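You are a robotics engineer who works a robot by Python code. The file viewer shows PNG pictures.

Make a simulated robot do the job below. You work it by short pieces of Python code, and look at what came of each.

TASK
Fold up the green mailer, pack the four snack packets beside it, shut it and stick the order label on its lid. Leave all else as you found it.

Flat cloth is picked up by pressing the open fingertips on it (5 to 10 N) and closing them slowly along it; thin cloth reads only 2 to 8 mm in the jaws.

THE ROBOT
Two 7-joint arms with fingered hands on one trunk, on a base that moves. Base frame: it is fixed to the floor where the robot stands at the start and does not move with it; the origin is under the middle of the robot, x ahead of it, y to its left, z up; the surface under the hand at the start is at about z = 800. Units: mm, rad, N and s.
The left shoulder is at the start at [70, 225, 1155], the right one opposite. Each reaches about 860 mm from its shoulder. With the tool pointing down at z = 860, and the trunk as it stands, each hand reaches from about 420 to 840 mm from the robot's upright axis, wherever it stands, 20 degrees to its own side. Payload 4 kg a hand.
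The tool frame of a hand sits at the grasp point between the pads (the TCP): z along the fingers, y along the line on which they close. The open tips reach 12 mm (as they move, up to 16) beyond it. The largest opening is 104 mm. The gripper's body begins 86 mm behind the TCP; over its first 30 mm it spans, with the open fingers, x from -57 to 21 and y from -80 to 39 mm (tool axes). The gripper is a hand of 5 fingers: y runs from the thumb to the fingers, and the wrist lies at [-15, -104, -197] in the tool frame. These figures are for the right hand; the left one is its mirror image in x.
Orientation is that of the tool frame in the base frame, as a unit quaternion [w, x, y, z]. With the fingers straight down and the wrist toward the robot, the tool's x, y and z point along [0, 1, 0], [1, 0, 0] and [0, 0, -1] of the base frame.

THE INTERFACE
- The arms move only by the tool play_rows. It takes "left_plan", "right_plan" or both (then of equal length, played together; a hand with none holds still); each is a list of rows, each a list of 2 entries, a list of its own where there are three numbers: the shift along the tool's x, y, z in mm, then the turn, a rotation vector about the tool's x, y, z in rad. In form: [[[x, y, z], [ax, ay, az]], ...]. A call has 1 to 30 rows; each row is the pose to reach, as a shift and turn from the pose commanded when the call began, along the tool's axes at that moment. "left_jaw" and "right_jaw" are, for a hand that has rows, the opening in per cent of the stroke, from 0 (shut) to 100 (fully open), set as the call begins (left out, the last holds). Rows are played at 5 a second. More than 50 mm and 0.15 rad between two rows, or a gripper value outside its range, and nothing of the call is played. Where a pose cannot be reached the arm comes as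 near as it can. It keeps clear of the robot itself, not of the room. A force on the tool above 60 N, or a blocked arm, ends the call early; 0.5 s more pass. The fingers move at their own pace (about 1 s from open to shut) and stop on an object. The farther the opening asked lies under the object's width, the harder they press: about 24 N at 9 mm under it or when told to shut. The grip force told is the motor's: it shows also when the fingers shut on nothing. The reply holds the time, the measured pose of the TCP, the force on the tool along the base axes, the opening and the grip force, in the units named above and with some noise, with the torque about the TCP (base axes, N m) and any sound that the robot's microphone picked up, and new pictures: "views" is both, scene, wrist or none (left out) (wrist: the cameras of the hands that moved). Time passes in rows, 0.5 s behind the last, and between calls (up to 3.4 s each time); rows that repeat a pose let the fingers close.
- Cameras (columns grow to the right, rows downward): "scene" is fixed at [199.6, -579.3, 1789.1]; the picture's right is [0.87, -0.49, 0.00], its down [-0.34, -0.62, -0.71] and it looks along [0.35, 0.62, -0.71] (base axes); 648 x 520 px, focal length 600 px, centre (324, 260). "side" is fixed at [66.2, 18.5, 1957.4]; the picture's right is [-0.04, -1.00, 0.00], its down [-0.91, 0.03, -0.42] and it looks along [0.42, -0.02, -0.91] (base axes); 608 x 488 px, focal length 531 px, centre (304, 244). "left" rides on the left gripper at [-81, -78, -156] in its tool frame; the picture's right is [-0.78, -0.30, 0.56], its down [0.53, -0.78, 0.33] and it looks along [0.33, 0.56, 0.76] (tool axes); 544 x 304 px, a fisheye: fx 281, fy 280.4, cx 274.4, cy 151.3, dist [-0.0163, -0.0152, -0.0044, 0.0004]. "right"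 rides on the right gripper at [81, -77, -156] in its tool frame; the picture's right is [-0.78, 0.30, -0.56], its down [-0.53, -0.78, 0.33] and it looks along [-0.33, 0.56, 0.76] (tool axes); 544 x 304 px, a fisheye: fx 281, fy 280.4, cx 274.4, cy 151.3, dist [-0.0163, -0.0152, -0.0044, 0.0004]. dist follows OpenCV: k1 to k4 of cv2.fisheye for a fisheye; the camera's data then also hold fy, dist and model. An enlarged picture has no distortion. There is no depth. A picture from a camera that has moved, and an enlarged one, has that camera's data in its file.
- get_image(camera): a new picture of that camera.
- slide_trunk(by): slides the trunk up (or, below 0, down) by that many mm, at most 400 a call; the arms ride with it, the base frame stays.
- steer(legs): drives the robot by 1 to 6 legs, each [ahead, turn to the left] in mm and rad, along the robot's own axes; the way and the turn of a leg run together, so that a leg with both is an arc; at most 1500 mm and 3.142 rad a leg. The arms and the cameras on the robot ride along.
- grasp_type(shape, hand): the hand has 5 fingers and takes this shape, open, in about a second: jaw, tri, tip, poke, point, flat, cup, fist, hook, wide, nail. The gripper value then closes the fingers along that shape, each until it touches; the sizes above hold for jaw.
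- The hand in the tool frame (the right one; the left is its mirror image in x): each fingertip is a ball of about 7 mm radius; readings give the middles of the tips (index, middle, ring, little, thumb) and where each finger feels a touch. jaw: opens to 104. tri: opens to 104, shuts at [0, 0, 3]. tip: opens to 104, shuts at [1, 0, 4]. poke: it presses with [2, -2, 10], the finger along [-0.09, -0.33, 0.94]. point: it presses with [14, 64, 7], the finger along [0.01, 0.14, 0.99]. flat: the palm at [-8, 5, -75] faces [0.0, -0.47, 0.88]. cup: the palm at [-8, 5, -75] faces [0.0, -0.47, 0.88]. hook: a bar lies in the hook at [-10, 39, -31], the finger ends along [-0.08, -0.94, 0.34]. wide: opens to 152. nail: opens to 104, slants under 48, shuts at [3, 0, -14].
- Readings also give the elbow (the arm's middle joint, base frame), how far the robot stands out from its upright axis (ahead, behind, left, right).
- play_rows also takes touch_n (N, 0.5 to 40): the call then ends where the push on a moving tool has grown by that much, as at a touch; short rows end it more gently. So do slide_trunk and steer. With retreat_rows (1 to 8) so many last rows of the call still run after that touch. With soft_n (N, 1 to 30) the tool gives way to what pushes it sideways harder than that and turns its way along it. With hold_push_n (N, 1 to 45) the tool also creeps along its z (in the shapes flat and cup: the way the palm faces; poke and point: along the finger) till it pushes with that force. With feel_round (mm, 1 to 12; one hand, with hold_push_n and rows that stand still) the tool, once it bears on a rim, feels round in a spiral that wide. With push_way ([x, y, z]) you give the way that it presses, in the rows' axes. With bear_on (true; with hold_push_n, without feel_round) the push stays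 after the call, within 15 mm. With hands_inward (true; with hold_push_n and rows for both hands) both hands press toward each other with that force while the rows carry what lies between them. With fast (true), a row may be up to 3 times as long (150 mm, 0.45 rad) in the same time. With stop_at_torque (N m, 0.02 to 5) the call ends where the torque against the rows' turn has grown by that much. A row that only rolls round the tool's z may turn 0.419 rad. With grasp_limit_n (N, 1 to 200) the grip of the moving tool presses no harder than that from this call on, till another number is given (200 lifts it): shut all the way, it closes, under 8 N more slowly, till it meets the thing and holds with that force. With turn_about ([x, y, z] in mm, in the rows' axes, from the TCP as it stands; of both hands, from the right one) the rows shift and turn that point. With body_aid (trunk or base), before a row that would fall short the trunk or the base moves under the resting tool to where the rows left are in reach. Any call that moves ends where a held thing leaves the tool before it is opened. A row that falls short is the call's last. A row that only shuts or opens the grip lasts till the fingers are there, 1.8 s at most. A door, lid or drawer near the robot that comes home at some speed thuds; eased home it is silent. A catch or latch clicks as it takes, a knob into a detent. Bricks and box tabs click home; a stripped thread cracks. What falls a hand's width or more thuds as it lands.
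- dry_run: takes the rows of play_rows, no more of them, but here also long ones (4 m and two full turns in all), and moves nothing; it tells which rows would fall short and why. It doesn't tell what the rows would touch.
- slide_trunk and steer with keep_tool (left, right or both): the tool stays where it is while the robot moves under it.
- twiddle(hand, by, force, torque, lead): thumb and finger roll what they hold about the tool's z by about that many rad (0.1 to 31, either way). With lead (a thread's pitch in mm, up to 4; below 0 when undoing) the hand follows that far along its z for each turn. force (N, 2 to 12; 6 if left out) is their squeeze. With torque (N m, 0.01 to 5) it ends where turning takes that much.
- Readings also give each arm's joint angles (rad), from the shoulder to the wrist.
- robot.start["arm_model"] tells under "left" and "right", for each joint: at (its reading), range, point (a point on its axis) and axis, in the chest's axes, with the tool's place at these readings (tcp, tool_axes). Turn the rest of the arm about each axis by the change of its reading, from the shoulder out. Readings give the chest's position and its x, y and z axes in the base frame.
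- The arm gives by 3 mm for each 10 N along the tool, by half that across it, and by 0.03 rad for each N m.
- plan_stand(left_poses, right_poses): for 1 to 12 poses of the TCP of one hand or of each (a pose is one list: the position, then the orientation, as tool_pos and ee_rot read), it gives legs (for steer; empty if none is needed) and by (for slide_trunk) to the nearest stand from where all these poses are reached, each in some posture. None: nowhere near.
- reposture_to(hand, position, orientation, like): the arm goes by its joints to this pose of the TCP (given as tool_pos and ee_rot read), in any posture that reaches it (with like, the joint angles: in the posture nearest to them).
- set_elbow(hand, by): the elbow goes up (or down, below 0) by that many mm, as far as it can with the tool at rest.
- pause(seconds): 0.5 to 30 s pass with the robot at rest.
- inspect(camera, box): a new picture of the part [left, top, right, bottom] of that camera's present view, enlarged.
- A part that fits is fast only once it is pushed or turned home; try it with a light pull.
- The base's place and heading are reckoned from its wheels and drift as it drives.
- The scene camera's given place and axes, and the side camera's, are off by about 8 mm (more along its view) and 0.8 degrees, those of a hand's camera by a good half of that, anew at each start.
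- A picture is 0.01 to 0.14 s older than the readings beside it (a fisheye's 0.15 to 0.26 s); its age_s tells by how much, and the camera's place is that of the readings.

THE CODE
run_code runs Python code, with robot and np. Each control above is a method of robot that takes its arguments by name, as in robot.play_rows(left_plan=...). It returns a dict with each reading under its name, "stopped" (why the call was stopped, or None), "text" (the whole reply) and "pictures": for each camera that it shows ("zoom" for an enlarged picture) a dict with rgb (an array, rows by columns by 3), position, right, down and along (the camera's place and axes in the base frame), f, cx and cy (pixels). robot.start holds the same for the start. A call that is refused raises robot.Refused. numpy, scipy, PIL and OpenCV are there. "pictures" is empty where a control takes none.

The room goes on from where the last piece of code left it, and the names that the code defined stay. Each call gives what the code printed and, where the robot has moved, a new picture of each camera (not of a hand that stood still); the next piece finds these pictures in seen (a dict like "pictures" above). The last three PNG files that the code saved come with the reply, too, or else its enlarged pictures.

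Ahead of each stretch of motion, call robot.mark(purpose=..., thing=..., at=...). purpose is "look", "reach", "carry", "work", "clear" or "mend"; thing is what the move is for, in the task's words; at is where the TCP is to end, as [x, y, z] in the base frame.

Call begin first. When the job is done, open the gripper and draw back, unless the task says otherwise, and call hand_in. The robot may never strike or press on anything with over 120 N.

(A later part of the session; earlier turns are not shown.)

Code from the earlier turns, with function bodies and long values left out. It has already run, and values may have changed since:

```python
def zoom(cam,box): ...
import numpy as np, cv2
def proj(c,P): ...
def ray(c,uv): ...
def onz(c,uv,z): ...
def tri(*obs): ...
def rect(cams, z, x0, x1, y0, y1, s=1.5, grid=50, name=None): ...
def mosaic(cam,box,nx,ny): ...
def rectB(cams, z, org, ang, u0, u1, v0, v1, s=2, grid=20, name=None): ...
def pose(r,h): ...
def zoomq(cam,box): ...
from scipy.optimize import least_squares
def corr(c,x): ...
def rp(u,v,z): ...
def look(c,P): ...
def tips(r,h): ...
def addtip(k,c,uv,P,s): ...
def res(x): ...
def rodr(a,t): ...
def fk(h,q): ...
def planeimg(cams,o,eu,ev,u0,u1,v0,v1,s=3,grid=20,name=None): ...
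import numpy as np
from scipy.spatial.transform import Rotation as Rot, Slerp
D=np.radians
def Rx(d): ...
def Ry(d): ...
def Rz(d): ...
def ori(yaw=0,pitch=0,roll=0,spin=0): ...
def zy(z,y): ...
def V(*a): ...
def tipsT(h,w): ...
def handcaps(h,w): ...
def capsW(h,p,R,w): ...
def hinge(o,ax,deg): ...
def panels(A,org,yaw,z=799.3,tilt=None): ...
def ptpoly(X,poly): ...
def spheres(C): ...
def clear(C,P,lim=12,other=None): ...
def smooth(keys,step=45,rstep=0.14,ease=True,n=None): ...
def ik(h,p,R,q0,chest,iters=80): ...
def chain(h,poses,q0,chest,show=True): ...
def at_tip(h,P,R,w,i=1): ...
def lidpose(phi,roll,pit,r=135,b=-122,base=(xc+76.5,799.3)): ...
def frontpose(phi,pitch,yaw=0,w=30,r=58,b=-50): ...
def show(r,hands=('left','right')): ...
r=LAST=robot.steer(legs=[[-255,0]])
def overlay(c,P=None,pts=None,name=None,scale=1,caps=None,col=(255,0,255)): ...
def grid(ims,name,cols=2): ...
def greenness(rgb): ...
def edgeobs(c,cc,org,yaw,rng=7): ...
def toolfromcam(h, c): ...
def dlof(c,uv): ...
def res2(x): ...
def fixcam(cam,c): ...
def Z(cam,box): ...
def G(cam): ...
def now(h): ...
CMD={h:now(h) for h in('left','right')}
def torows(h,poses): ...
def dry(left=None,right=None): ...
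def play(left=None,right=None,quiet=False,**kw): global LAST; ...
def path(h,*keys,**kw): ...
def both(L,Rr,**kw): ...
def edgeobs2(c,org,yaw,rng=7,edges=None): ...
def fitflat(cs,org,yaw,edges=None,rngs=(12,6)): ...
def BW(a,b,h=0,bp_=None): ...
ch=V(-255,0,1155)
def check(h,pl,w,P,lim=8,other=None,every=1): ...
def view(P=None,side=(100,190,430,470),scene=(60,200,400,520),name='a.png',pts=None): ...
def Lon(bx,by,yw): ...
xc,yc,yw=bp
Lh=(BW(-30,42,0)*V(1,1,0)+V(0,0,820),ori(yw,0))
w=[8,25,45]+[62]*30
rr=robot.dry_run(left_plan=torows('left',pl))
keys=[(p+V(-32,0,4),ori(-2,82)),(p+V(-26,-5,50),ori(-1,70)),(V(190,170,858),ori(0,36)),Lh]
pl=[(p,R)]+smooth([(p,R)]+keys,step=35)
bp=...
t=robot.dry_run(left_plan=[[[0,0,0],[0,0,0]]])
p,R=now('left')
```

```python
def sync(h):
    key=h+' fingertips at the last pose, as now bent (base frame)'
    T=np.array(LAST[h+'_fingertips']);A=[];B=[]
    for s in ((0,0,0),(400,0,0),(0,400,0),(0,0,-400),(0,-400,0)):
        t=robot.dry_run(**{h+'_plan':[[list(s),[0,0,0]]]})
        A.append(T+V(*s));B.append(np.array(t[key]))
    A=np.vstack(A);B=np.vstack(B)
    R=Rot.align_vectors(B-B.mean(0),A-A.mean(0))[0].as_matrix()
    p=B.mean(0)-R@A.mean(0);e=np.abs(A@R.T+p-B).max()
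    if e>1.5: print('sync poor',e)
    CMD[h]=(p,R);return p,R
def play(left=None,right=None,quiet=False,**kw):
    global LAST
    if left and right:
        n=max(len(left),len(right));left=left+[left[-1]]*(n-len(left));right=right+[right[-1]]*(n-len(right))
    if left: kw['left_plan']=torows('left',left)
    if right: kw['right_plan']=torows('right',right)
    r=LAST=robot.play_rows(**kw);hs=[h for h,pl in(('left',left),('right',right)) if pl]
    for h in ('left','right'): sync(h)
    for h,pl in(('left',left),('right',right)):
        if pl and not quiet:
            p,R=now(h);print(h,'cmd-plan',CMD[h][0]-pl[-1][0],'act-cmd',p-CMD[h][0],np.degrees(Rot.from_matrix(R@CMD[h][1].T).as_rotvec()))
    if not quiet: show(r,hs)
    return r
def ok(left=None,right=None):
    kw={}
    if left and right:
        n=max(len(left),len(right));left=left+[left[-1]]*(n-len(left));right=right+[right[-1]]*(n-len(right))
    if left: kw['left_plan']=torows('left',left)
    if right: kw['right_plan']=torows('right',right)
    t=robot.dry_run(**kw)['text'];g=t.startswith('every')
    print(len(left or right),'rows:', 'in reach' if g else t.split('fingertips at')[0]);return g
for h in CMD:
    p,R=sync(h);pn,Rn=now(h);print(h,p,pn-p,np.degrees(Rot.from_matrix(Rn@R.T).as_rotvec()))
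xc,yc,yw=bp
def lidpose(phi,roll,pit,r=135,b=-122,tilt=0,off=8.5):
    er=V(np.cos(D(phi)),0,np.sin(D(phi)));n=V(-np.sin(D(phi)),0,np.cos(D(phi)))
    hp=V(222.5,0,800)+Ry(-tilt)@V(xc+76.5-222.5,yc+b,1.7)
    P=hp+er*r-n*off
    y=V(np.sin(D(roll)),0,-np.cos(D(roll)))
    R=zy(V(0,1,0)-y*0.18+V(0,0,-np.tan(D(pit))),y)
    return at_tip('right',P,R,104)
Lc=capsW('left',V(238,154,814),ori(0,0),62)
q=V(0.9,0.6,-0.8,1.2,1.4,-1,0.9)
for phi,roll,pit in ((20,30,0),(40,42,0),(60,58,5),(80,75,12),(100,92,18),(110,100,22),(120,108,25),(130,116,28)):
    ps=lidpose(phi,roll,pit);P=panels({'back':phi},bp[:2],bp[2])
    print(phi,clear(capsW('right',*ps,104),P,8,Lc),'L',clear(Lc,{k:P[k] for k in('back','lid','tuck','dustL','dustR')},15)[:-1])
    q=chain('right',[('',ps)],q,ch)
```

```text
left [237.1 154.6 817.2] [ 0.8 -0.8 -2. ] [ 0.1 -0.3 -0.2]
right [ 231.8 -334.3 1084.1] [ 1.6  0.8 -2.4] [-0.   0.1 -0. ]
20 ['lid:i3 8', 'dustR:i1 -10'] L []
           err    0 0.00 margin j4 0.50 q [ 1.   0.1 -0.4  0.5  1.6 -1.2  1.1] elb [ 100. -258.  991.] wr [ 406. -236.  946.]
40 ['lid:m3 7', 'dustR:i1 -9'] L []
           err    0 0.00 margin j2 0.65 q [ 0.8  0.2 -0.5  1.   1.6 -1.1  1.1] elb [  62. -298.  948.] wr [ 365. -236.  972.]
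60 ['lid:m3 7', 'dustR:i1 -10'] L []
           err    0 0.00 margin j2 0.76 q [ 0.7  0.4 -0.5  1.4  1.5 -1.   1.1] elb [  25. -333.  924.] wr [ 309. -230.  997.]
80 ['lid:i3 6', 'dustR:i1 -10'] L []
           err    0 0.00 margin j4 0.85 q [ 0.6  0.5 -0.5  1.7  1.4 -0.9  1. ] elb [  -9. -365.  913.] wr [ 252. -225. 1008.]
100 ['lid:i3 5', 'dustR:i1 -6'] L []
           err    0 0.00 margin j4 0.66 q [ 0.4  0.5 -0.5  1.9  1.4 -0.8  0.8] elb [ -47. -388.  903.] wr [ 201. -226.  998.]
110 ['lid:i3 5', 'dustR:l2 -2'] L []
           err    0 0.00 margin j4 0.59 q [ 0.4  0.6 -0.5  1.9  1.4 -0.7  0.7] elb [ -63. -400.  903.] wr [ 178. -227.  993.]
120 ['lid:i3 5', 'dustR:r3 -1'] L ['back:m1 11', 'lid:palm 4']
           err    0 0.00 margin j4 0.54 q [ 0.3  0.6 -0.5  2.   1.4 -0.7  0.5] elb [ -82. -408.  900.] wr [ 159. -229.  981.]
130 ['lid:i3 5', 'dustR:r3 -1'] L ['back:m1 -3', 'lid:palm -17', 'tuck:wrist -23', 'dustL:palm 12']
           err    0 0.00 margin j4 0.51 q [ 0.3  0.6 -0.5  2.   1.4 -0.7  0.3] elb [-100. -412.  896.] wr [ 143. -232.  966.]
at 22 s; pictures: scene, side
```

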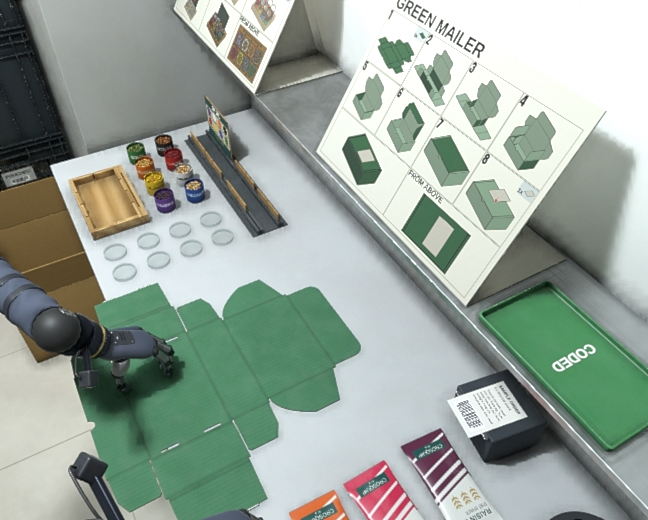

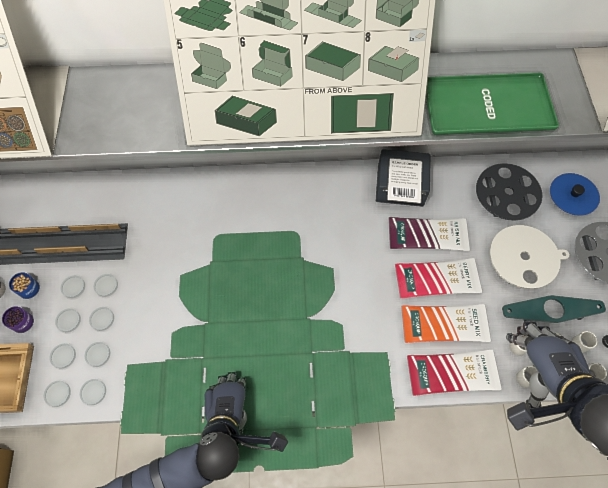

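```python
WB=48
def lidpose(phi,roll,pit,r=135,b=-126,tilt=0,off=8.8,lead=0.14):
    er=V(np.cos(D(phi)),0,np.sin(D(phi)));n=V(-np.sin(D(phi)),0,np.cos(D(phi)))
    hp=V(222.5,0,800)+Ry(-tilt)@V(xc+76.5-222.5,yc+b,1.7)
    P=hp+er*r-n*off
    y=V(np.sin(D(roll)),0,-np.cos(D(roll)))
    R=zy(V(0,1,0)-y*lead+V(0,0,-np.tan(D(pit))),y)
    return at_tip('right',P,R,WB)
q=V(0.9,0.6,-0.8,1.2,1.4,-1,0.9)
for phi,roll,pit in ((12,28,0),(20,32,0),(40,44,0),(60,60,5),(80,77,10),(100,94,16),(110,102,18),(120,110,20)):
    ps=lidpose(phi,roll,pit);P=panels({'back':phi},bp[:2],bp[2])
    print(phi,clear(capsW('right',*ps,WB),P,8,Lc))
    q=chain('right',[('',ps)],q,ch)
ps=lidpose(14,32,8,b=-230);pre=(ps[0]+V(-20,-20,60),ps[1])
q,ep,er,mg,pts=ik('right',*pre,V(0.8,0.3,-0.5,1.0,1.6,-1.1,1.1),ch);print(pre[0],q,ep,clear(capsW('right',*pre,104),panels({},bp[:2],bp[2]),80))
def quat(R): x,y,z,w=Rot.from_matrix(R).as_quat();return [float(w),float(x),float(y),float(z)]
robot.mark(purpose='reach',thing='green mailer',at=pre[0].tolist())
r=LAST=robot.reposture_to(hand='right',position=pre[0].tolist(),orientation=quat(pre[1]),like=q.tolist());show(r)
for h in CMD: print(sync(h)[0])
```

```text
12 ['dustR:i3 -4', 'table:palm -13']
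           err   13 0.01 margin j4 0.00 q [ 1.2  0.  -0.3  0.   1.5 -1.2  0.8] elb [ 127. -221. 1045.] wr [ 409. -227.  917.]
20 ['dustR:i3 -3', 'table:palm 4']
           err    0 0.00 margin j4 0.21 q [ 1.1  0.  -0.3  0.2  1.5 -1.2  0.8] elb [ 117. -233. 1020.] wr [ 413. -231.  928.]
40 ['dustR:i3 -1']
           err    0 0.00 margin j2 0.60 q [ 0.8  0.2 -0.4  0.9  1.6 -1.1  1. ] elb [  69. -283.  952.] wr [ 375. -231.  955.]
60 ['dustR:m3 -0']
           err    0 0.00 margin j2 0.72 q [ 0.7  0.3 -0.5  1.3  1.5 -0.9  1. ] elb [  33. -320.  926.] wr [ 324. -226.  983.]
80 ['dustR:m3 -0']
           err    0 0.00 margin j2 0.81 q [ 0.6  0.4 -0.5  1.6  1.4 -0.8  0.9] elb [  -3. -347.  908.] wr [ 270. -224.  990.]
100 ['lid:i3 7', 'dustR:r3 -0']
           err    0 0.00 margin j4 0.76 q [ 0.4  0.5 -0.5  1.8  1.4 -0.8  0.6] elb [ -40. -366.  894.] wr [ 221. -225.  985.]
110 ['lid:i3 7', 'dustR:r3 -1']
           err    0 0.00 margin j4 0.70 q [ 0.4  0.5 -0.4  1.8  1.4 -0.7  0.5] elb [ -62. -369.  884.] wr [ 200. -227.  975.]
120 ['lid:i3 7', 'dustR:r3 -1']
           err    0 0.00 margin j4 0.65 q [ 0.3  0.5 -0.4  1.9  1.5 -0.7  0.3] elb [ -84. -365.  873.] wr [ 181. -230.  961.]
[ 449.1 -140.7  918. ] [ 1.   0.4 -0.5  0.7  1.6 -1.3  1.1] 2.5421149729252077e-13 ['table:l3 40']
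t 25.5 stopped None
left [237.7 153.7 816.1] F [-0.7 -0.3 -0.4] M [0.01, 0.01, -0.01] w 61.5 g 0.1 q [ 0.9  0.8 -1.3  2.1  0.5 -1.4  1.2]
right [ 449.5 -140.2  918.2] F [-0.4 -0.4 -0.8] M [0.0, 0.01, 0.03] w 103.5 g 0.0 q [ 1.   0.4 -0.5  0.7  1.6 -1.3  1.1]
[237.1 154.6 817.2]
[ 448.9 -140.6  918.1]
at 26 s; pictures: scene, right, side
```

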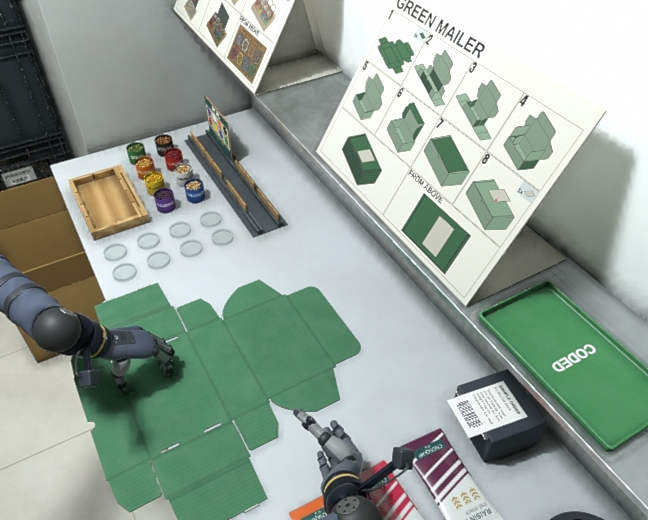

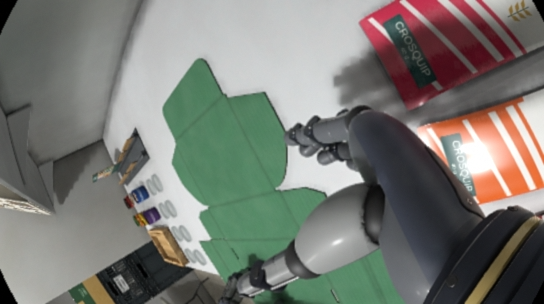

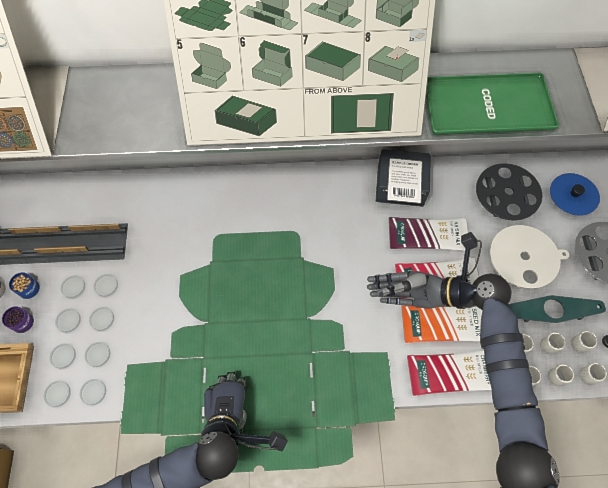

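```python
EDGE=V(222.5,0,800)
Lflat=(V(237.1,154.6,815.2),CMD['left'][1])
def rock(t,base=None):
    b=base or Lflat;return (EDGE+Ry(-t)@(b[0]-EDGE),Ry(-t)@b[1])
pl=[rock(t) for t in (0,1.5,4,7,10,13,15)]
if ok(left=pl):
    robot.mark(purpose='work',thing='green mailer',at=pl[-1][0].tolist())
    r=play(left=pl+[pl[-1]])
    view(panels({},bp[:2],bp[2],tilt=(222.5,15)),(100,200,430,488),(60,210,400,520))
```

```text
7 rows: in reach
left cmd-plan [0.  0.2 0.1] act-cmd [-1.  -0.9  3.8] [-0.1  0.  -0.2]
t 27.5 stopped None
left [230.2 154.  820.8] F [-1.  -1.1  3.7] M [0.03, 0.14, 0.0] w 61.7 g 0.1 q [ 0.8  0.9 -1.3  2.2  0.1 -1.4  1.4]
left_touch: [-, -, -, -, [2.8, -43.9, 10.9]] | left joints allow a turn about the tool's z of: [4.712, -0.873]
at 28 s; pictures: scene, left, side, a.png
```

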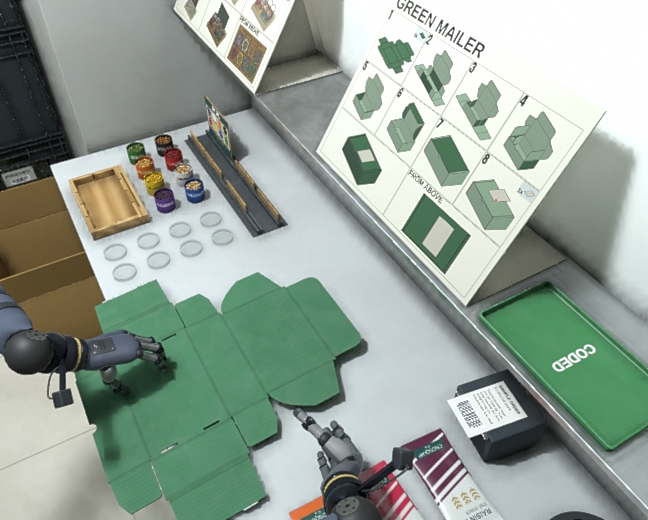

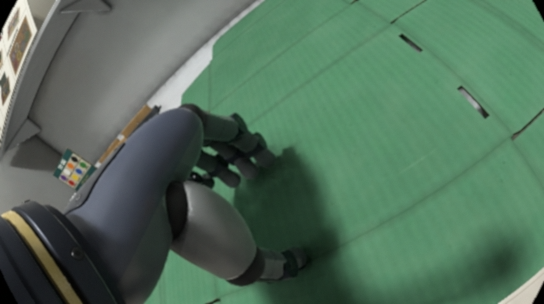

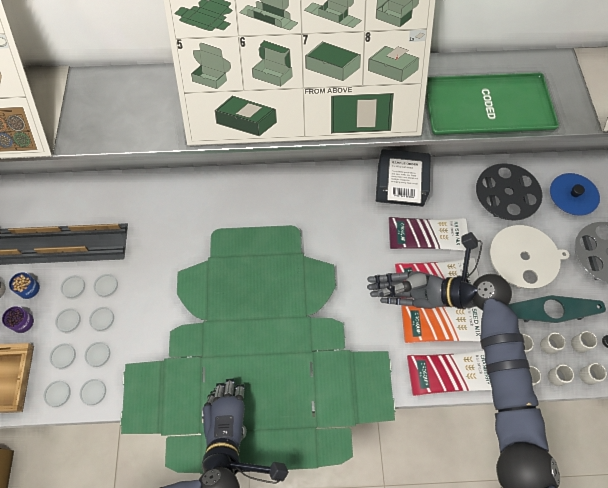

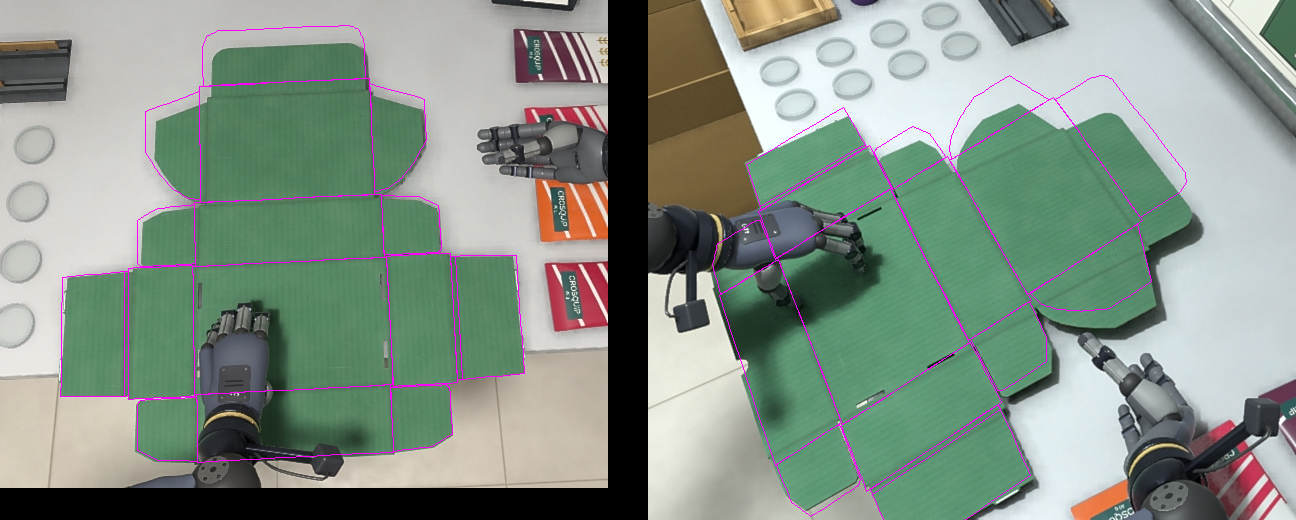

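```python
def masks(c):
    rgb=cv2.GaussianBlur(c['rgb'],(0,0),0.7);g=greenness(rgb);lum=rgb.astype(float).mean(-1)
    Gm=(g>0.13)&(rgb[...,1]>rgb[...,2].astype(int)+3)
    Bm=(~Gm)&(lum>70)
    return Gm,Bm
def handmask(c):
    m=np.zeros(c['rgb'].shape[:2],np.uint8)
    for h in('left','right'):
        p,R=pose(LAST,h);C=capsW(h,p,R,LAST[h+'_width']);W=p+R@V(15 if h=='left' else -15,-104,-197)
        el=V(*LAST[h+'_elbow']);sh=V(*LAST['chest position'])+V(70,225 if h=='left' else -225,0)
        C+=[('fa',W,el,50.),('ua',el,sh,60.)]
        X,r,nm=spheres(C);d=(X-c['position'])@c['along'];k=(d>25)&(np.linalg.norm(X-c['position'],axis=1)>r+15)
        uv=proj(c,X[k]);rr=(r[k]+5)*c['f']/d[k]
        for (u,v),q in zip(uv,rr):
            if abs(u)<5000 and abs(v)<5000 and q<1500: cv2.circle(m,(int(u),int(v)),int(q),1,-1)
    return m>0
def model(A):
    return panels(A,(A['x'],A['y']),A['yaw'],tilt=(222.5,A['tilt']) if A.get('tilt') else None)
def rend(c,P):
    m=np.zeros(c['rgb'].shape[:2],np.uint8)
    for poly in P.values():
        if ((poly-c['position'])@c['along']).min()<10: continue
        n=np.cross(poly[1]-poly[0],poly[2]-poly[1]);n/=np.linalg.norm(n)
        for s in(-1.2,1.2):
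            uv=np.clip(proj(c,poly+n*s)-.5,-20000,20000);cv2.fillPoly(m,[np.round(uv*16).astype(np.int32)],255,cv2.LINE_AA,4)
    return m.astype(np.float32)/255
def fit(cs,A,free,sig=(8,3,1.2)):
    A=dict(A);Ms=[]
    for c in cs:
        Gm,Bm=masks(c);hm=handmask(c);Ms.append((Gm.astype(np.float32),((Gm|Bm)&~hm).astype(np.float32)))
    for sg in sig:
        def f(x):
            B=dict(A);B.update(zip(free,x));P=model(B);out=[]
            for c,(Gm,W) in zip(cs,Ms):
                out.append(cv2.GaussianBlur((rend(c,P)-Gm)*W,(0,0),sg)[::3,::3].ravel())
            return np.concatenate(out+[(x-x0)*0.02])
        x0=V(*[A.get(k,0) for k in free]);st=0.25*sg**.5
        def J(x): return np.stack([(f(x+st*e)-f(x-st*e))/(2*st) for e in np.eye(len(x))],1)
        s=least_squares(f,x0,J,max_nfev=12);A.update(zip(free,s.x))
    print({k:round(float(A[k]),1) for k in free},'cost %.0f'%s.cost);return A
def shots(side=(100,200,430,488),scene=(60,170,400,520),hands={}):
    return [Z('side',side),Z('scene',scene)]+[Z(h,b) for h,b in hands.items()]
def showfit(cs,A,name='a.png'): grid([overlay(c,model(A) if A else None) for c in cs],name)
A=dict(x=bp[0],y=bp[1],yaw=bp[2],tilt=7,back=-1,lid=0)
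cs=shots(hands={'right':(110,40,330,260)})
A=fit(cs,A,['x','y','yaw','tilt','back','lid','front']);showfit(cs,A);print(model(A)['dustR'])
```

```text
{'x': 268.3, 'y': 112.8, 'yaw': 0.3, 'tilt': 2.2, 'back': 0.9, 'lid': 1.5, 'front': -1.7} cost 785
[[426.8   3.8 810.7]
 [430.9 -14.2 811. ]
 [443.  -31.1 812. ]
 [464.  -49.  813.6]
 [490.  -64.9 815.7]
 [542.8 -64.5 819.8]
 [565.4   4.6 821.6]]
at 28 s; pictures: a.png
```

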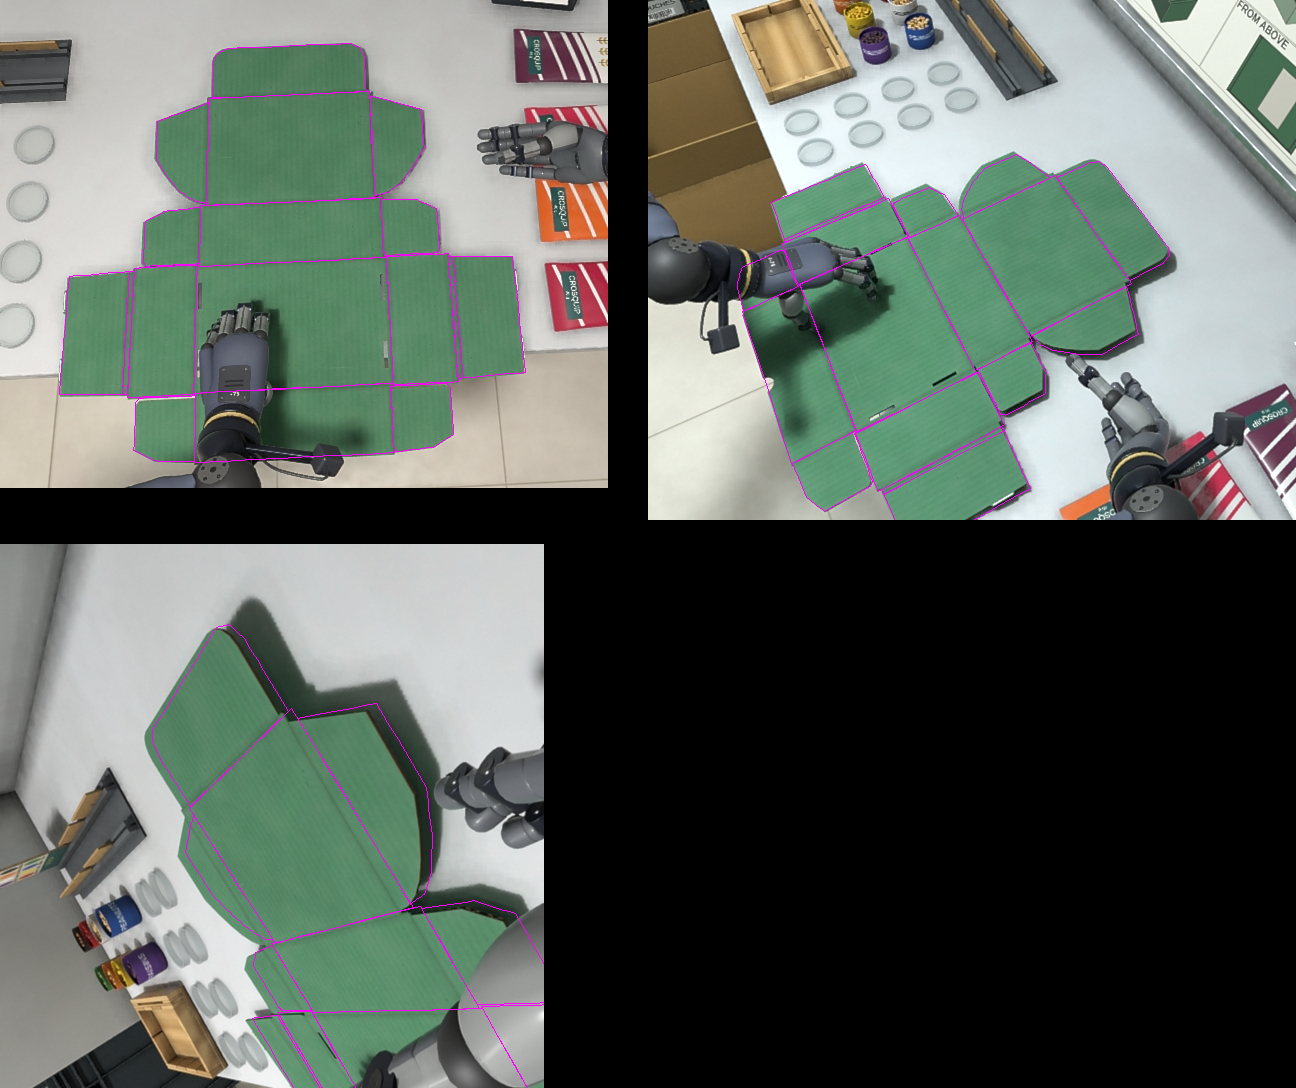

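```python
def masks(c):
    rgb=cv2.GaussianBlur(c['rgb'],(0,0),0.7);g=greenness(rgb);lum=rgb.astype(float).mean(-1)
    Gm=(g>0.2)&(rgb[...,1]>rgb[...,2].astype(int)+3)&(lum>45)
    Bm=(g<0.2)&(lum>70)
    return Gm,Bm
Lpr=(Lflat[0]+V(0,0,-4.5),Lflat[1])
pl=[rock(16,(Lflat[0]+V(0,0,-1.5),Lflat[1])),rock(17,(Lflat[0]+V(0,0,-3),Lflat[1])),rock(18,Lpr)]
robot.mark(purpose='work',thing='green mailer',at=pl[-1][0].tolist())
r=play(left=pl+[pl[-1]])
cs=shots(hands={'right':(110,40,330,260)});A.update(tilt=14,back=0,lid=0,front=0)
A=fit(cs,A,['x','y','yaw','tilt','back','lid','front']);showfit(cs,A);print(model(A)['dustR'])
```

```text
left cmd-plan [ 0.1 -0.3  0.3] act-cmd [-1.5 -0.6  3.2] [-0.2  0.1 -0.2]
t 28.8 stopped None
left [231.4 153.9 817.6] F [-5.3 -0.5  5.5] M [-0.01, 0.21, 0.02] w 59.4 g 6.9 q [ 0.7  0.9 -1.3  2.2 -0.  -1.3  1.4]
left_touch: [[-10.4, 36.9, 12.2], -, -, -, [3.4, -42.9, 10.9]] | left joints allow a turn about the tool's z of: [1.222, -0.873]
{'x': 265.9, 'y': 113.6, 'yaw': 0.4, 'tilt': 14.4, 'back': -4.2, 'lid': 8.7, 'front': -8.6} cost 588
[[419.4   4.6 846.5]
 [423.3 -13.4 847.8]
 [434.8 -30.3 851.7]
 [454.7 -48.2 858.5]
 [479.4 -64.  867. ]
 [529.6 -63.7 884.1]
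 [550.9   5.4 891.5]]
at 29 s; pictures: scene, left, side, a.png
```

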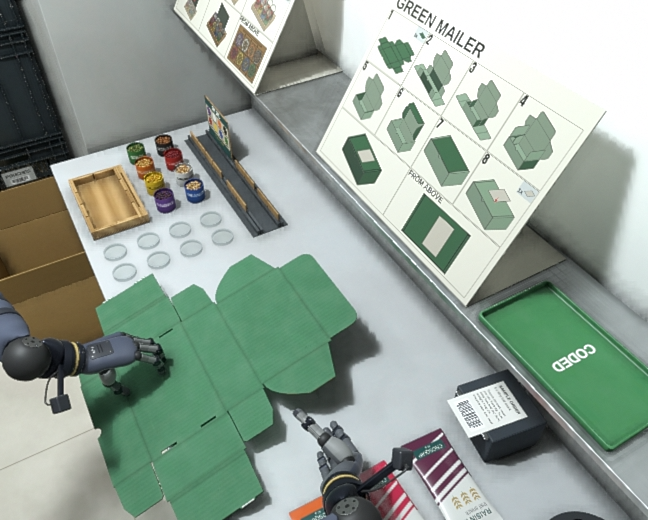

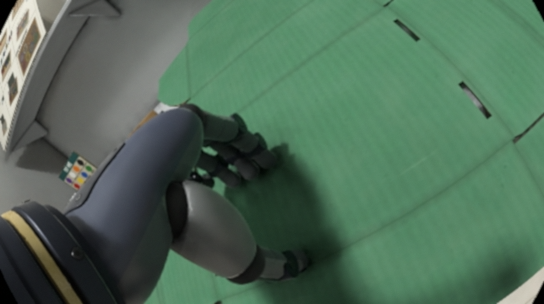

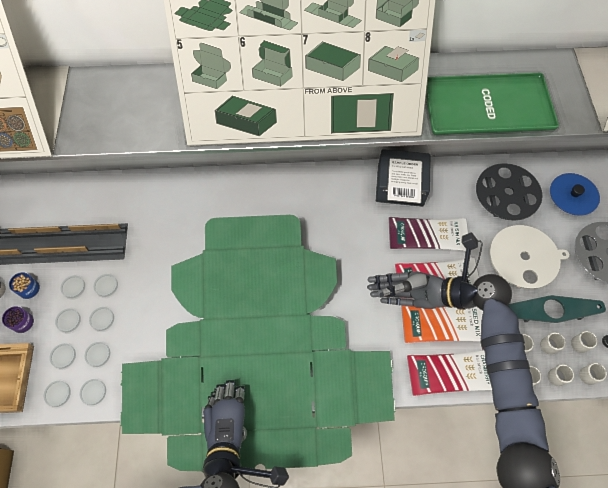

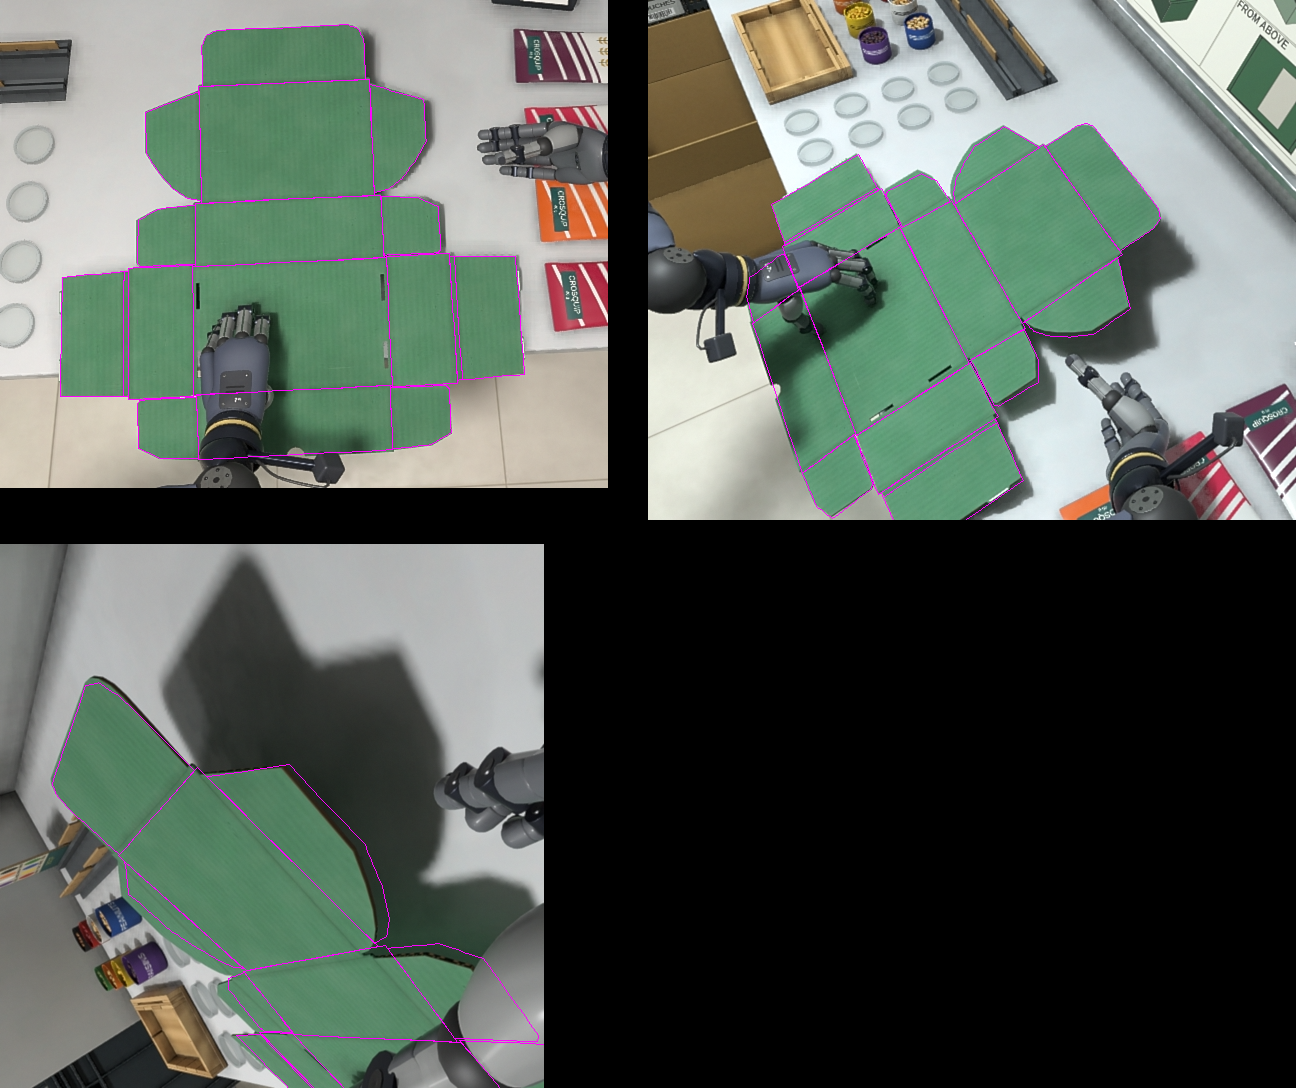

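```python
A.update(tilt=16,back=0,lid=0,front=0);A=fit(cs[:2],A,['x','y','yaw','tilt']);P=model(A)
T0=A['tilt']
ins=lidpose(T0,33,3,r=128,tilt=T0,off=22)
k1=lidpose(T0,33,6,r=128,b=-215,tilt=T0,off=14)
pl=path('right',k1,ins,step=25)
check('right',pl,[95,80,65]+[WB]*20,P,16,Lc);ok(right=pl)
print([ (p.round()) for p,R in pl]); print(np.array(LAST['right_fingertips']))
```

```text
{'x': 266.7, 'y': 113.4, 'yaw': 0.5, 'tilt': 14.6} cost 338
2 [459. -91. 880.] ['table:r1 16']
3 [460. -63. 876.] ['dustR:i3 7', 'table:palm 15']
4 [461. -38. 875.] ['dustR:i3 8', 'table:palm 13']
5 [461. -20. 875.] ['dustR:i3 9', 'table:palm 11']
6 rows: in reach
[array([ 453., -131.,  903.]), array([ 458., -115.,  886.]), array([459., -91., 880.]), array([460., -63., 876.]), array([461., -38., 875.]), array([461., -20., 875.])]
[[  5.7  58.2   2.9]
 [-10.6  59.6   4.6]
 [-27.2  58.9  -0.6]
 [-42.6  56.2 -19.2]
 [ -0.2 -58.4   1.6]]
at 29 s; pictures: scene, side
```

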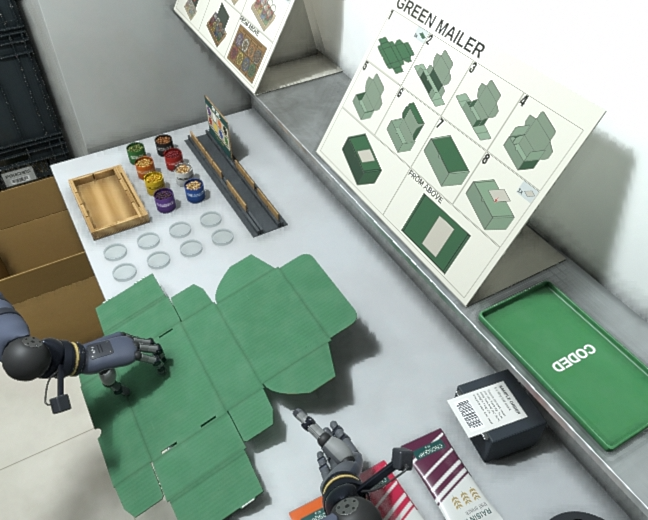

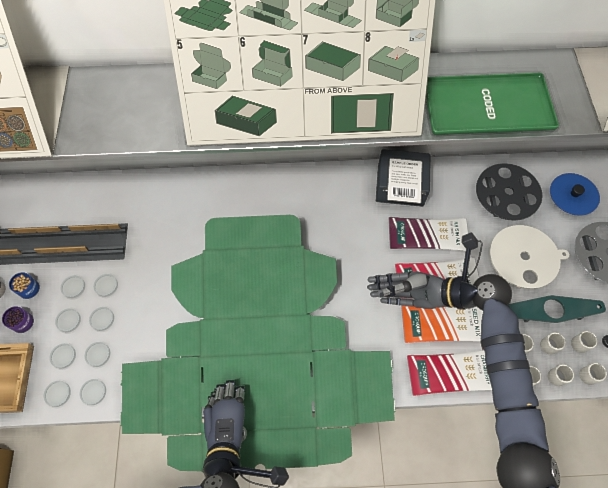

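```python
robot.mark(purpose='reach',thing='green mailer',at=ins[0].tolist())
r=play(right=pl,right_jaw=46)
print(r['right_fingertips'])
cs=shots(side=(230,220,430,400),scene=(200,280,400,480),hands={'right':(110,40,400,304)});showfit(cs,None)
```

```text
right cmd-plan [ 0.1 -0.3 -0.2] act-cmd [-0.   0.3 -0.1] [-0.  0.  0.]
t 30.6 stopped None
right [460.5 -20.8 875.7] F [ 0.2 -0.2 -0.4] M [-0.03, 0.02, -0.03] w 47.7 g 0.0 q [ 1.   0.1 -0.5  0.5  1.6 -1.1  1. ]
left_touch: [[-10.0, 39.6, 11.7], [8.7, 36.8, 11.5], -, -, [1.0, -42.2, 11.3]] | right joints allow a turn about the tool's z of: [0.175, -1.047]
[[6.4, 30.7, 4.2], [-10.9, 30.9, 4.8], [-27.1, 32.0, 0.1], [-43.4, 33.6, -12.3], [0.6, -31.4, 2.9]]
at 31 s; pictures: scene, right, side, a.png
```

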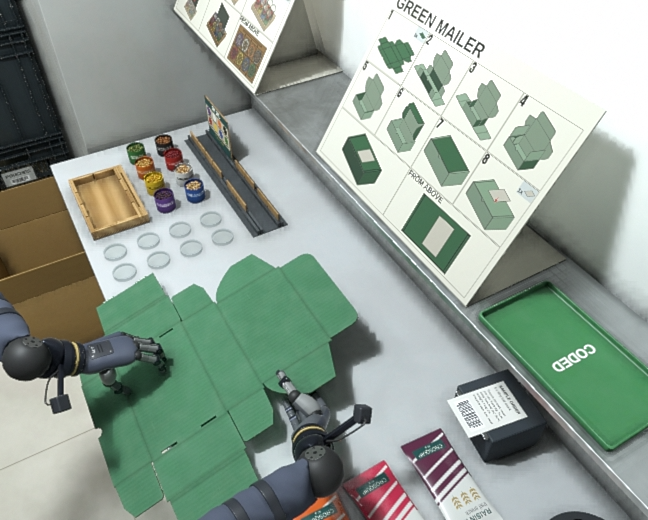

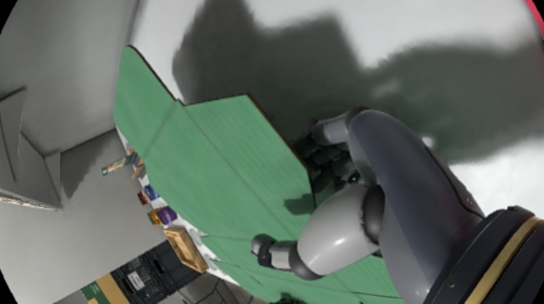

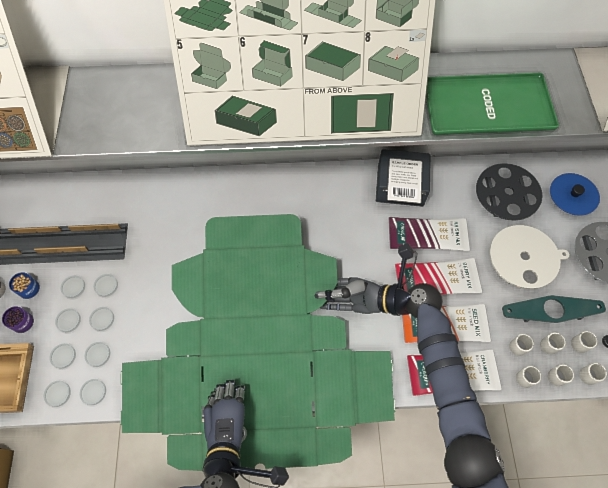

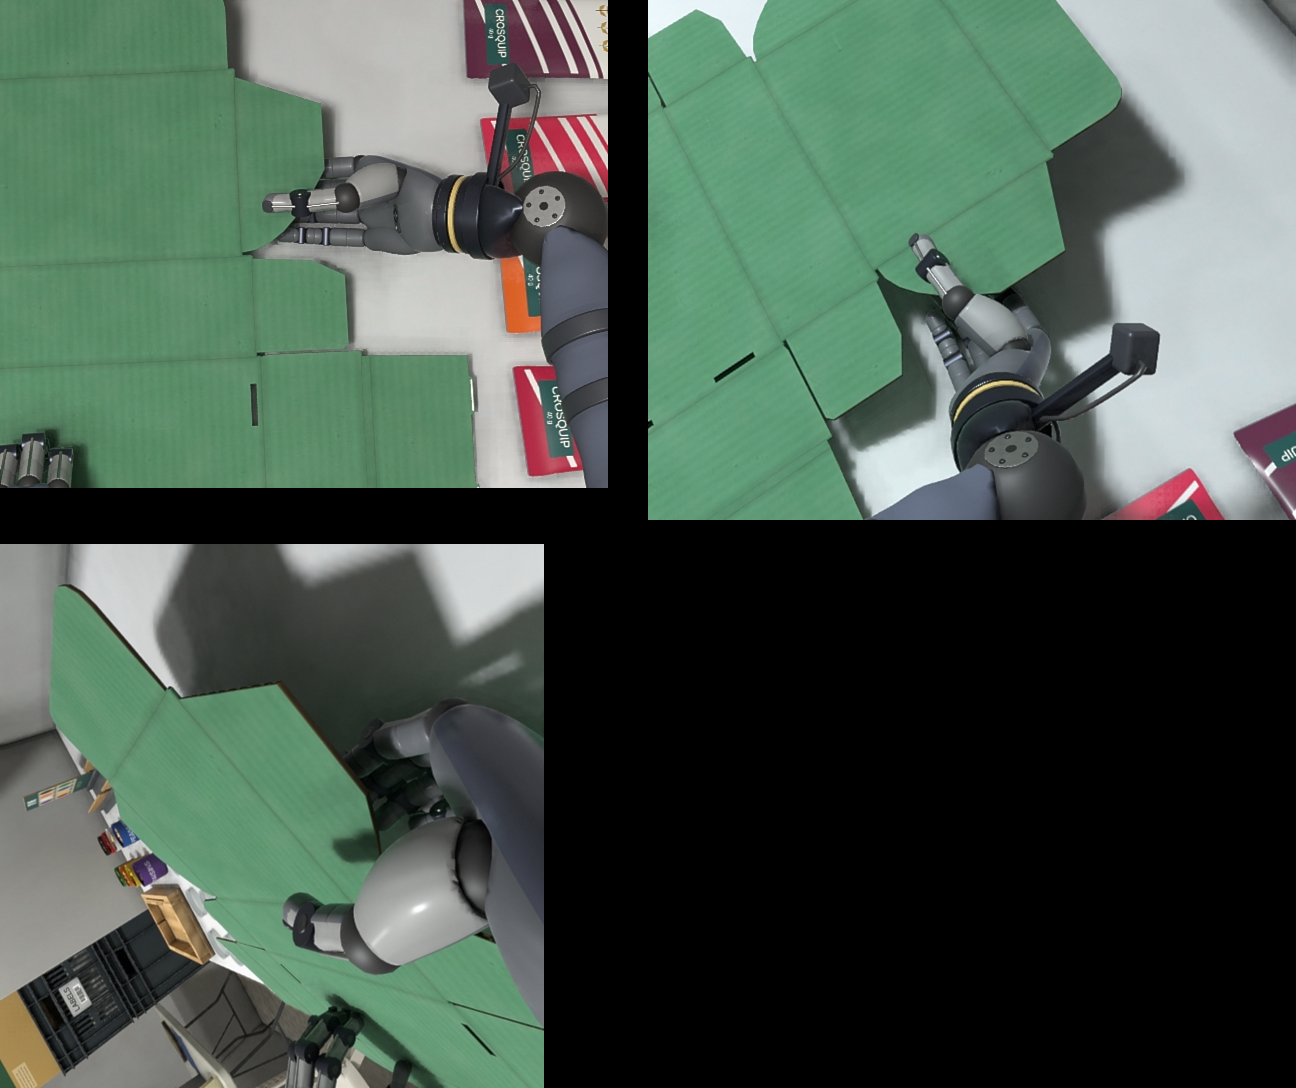

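```python
xc,yc=266.7,113.4
Lhold=(V(237.6,154.6,812.3),Ry(1.5)@Lflat[1])
Lp=smooth([CMD['left'],rock(10,(Lflat[0]+V(0,0,-3.2),Lflat[1])),rock(3,(Lflat[0]+V(0,0,-2.6),Lflat[1])),Lhold],n=5)
keys=[lidpose(30,38,2,r=132),lidpose(45,48,2,r=132),lidpose(60,60,5,r=132),lidpose(75,73,9,r=132)]
Rp=smooth([CMD['right'],keys[0]],n=5)+smooth(keys,step=18,ease=False)
if ok(Lp,Rp):
    robot.mark(purpose='work',thing='green mailer',at=Rp[-1][0].tolist())
    r=play(Lp,Rp+[Rp[-1]]*2)
    cs=shots(scene=(60,140,400,520));A.update(tilt=0,back=75)
    A=fit(cs,A,['x','y','yaw','back','lid','dustR']);showfit(cs,A)
```

```text
12 rows: in reach
left cmd-plan [-0.6 -0.2  4.5] act-cmd [-0.2 -2.   2.6] [-0.2 -0.5 -0.4]
right cmd-plan [ 95.1  -3.3 -62.1] act-cmd [-0.9  0.7 -0.3] [ 0.  -0.1  0.1]
t 32.0 stopped stopped in row 5 (left hand): the held thing left the tool; the commanded pose is now the measured one
left [236.  152.8 819. ] F [-3.9 -0.6  6.5] M [-0.07, -0.2, -0.02] w 60.9 g 0.1 q [ 0.9  0.8 -1.3  2.2  0.3 -1.4  1.3]
right [454.4 -20.8 885. ] F [ 2.   0.1 -1. ] M [-0.03, -0.02, -0.01] w 47.6 g 0.2 q [ 1.   0.2 -0.5  0.7  1.6 -1.1  1. ]
left_touch: [[-9.0, 40.1, 12.4], [8.3, 37.1, 12.1], -, -, -] | right_touch: [[7.4, 27.2, 4.4], -, -, -, -] | left joints allow a turn about the tool's z of: [4.189, -1.571] | right joints allow a turn about the tool's z of: [0.175, -1.047] | stopped in row 5 (left hand): the held thing left the tool; the commanded pose is now the measured one
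{'x': 270.6, 'y': 113.4, 'yaw': 0.2, 'back': 25.0, 'lid': 0.0, 'dustR': 1.9} cost 468
at 32 s; pictures: scene, right, left, side, a.png
```

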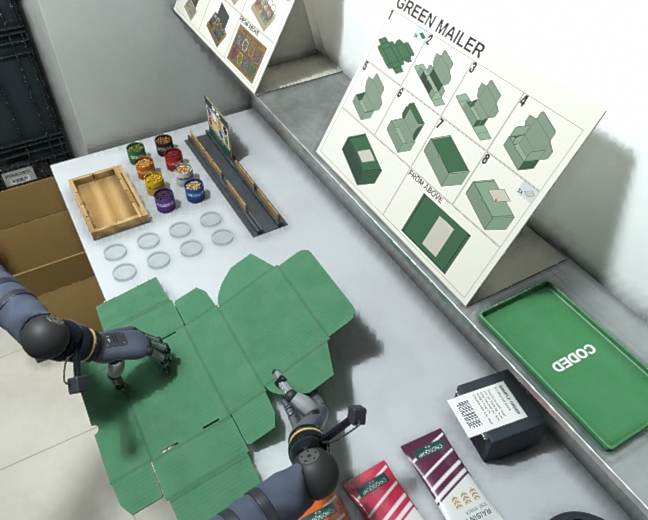

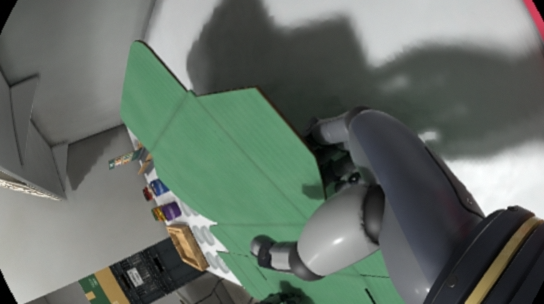

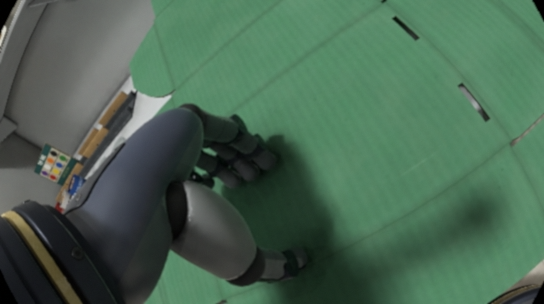

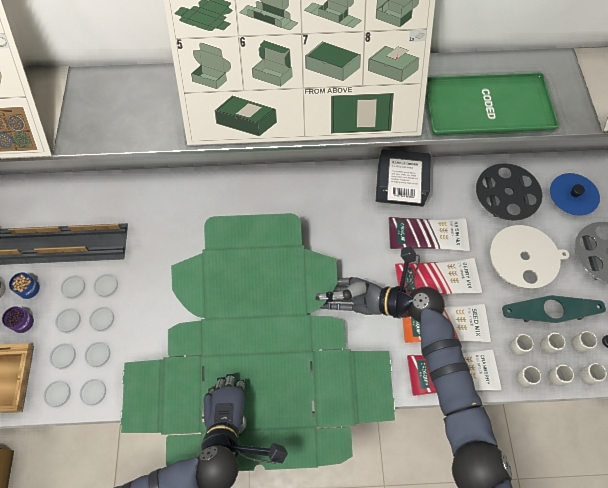

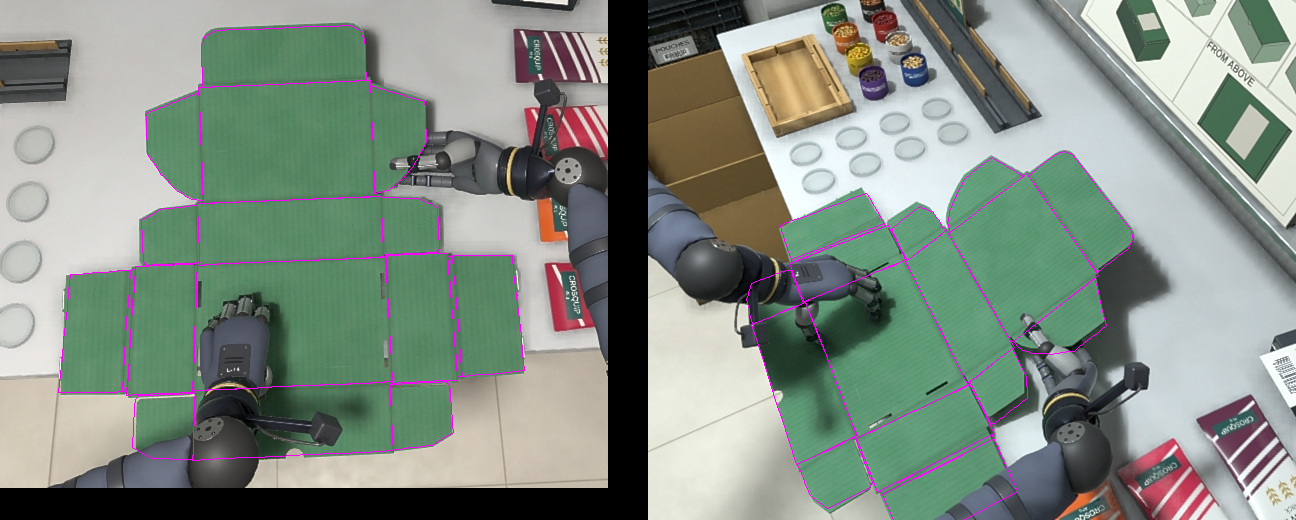

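```python
Lhold=(V(236.5,154.4,811.8),Ry(1.5)@Lflat[1])
Lp=smooth([CMD['left'],Lhold],n=3)
keys=[CMD['right'],lidpose(45,48,2,r=132),lidpose(60,60,5,r=132),lidpose(75,73,9,r=132),lidpose(90,86,13,r=132)]
Rp=smooth(keys,step=20)
if ok(Lp,Rp):
    robot.mark(purpose='work',thing='green mailer',at=Rp[-1][0].tolist())
    r=play(Lp,Rp+[Rp[-1]]*2)
    cs=shots(scene=(60,140,400,520));A.update(tilt=0,back=90,x=xc)
    A=fit(cs,A,['x','y','yaw','tilt','back','lid','dustR']);showfit(cs,A)
```

```text
9 rows: in reach
left cmd-plan [ 0.1 -0.1 -0. ] act-cmd [ 0.7 -1.4  3.1] [-0.1 -0.7 -0.3]
right cmd-plan [ 0.2 -0.3  0.2] act-cmd [ 2.5  2.7 -0.5] [ 0.1 -0.   0.1]
t 34.7 stopped None
left [237.3 152.4 815.4] F [-1.6 -0.2  6.9] M [0.03, -0.25, -0.01] w 60.9 g 0.1 q [ 0.9  0.8 -1.2  2.1  0.5 -1.4  1.2]
right [324.2 -16.7 952. ] F [ 1.5 -0.7  0.3] M [-0.02, -0.01, -0.04] w 46.7 g 0.0 q [ 0.5  0.5 -0.5  1.7  1.4 -0.7  0.8]
left_mean force: [-1.26, -0.33, 6.67] | left_touch: [-, [7.8, 36.5, 11.4], -, -, -] | right_mean force: [1.65, -0.49, 0.05] | right_touch: [[6.3, 24.4, 6.6], [-10.5, 25.5, 6.0], -, -, -] | left joints allow a turn about the tool's z of: [4.014, -1.745] | right joints allow a turn about the tool's z of: [2.618, -1.92]
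{'x': 266.0, 'y': 111.6, 'yaw': -2.4, 'tilt': -7.2, 'back': 90.3, 'lid': 7.0, 'dustR': -3.2} cost 457
at 35 s; pictures: scene, right, left, side, a.png
```

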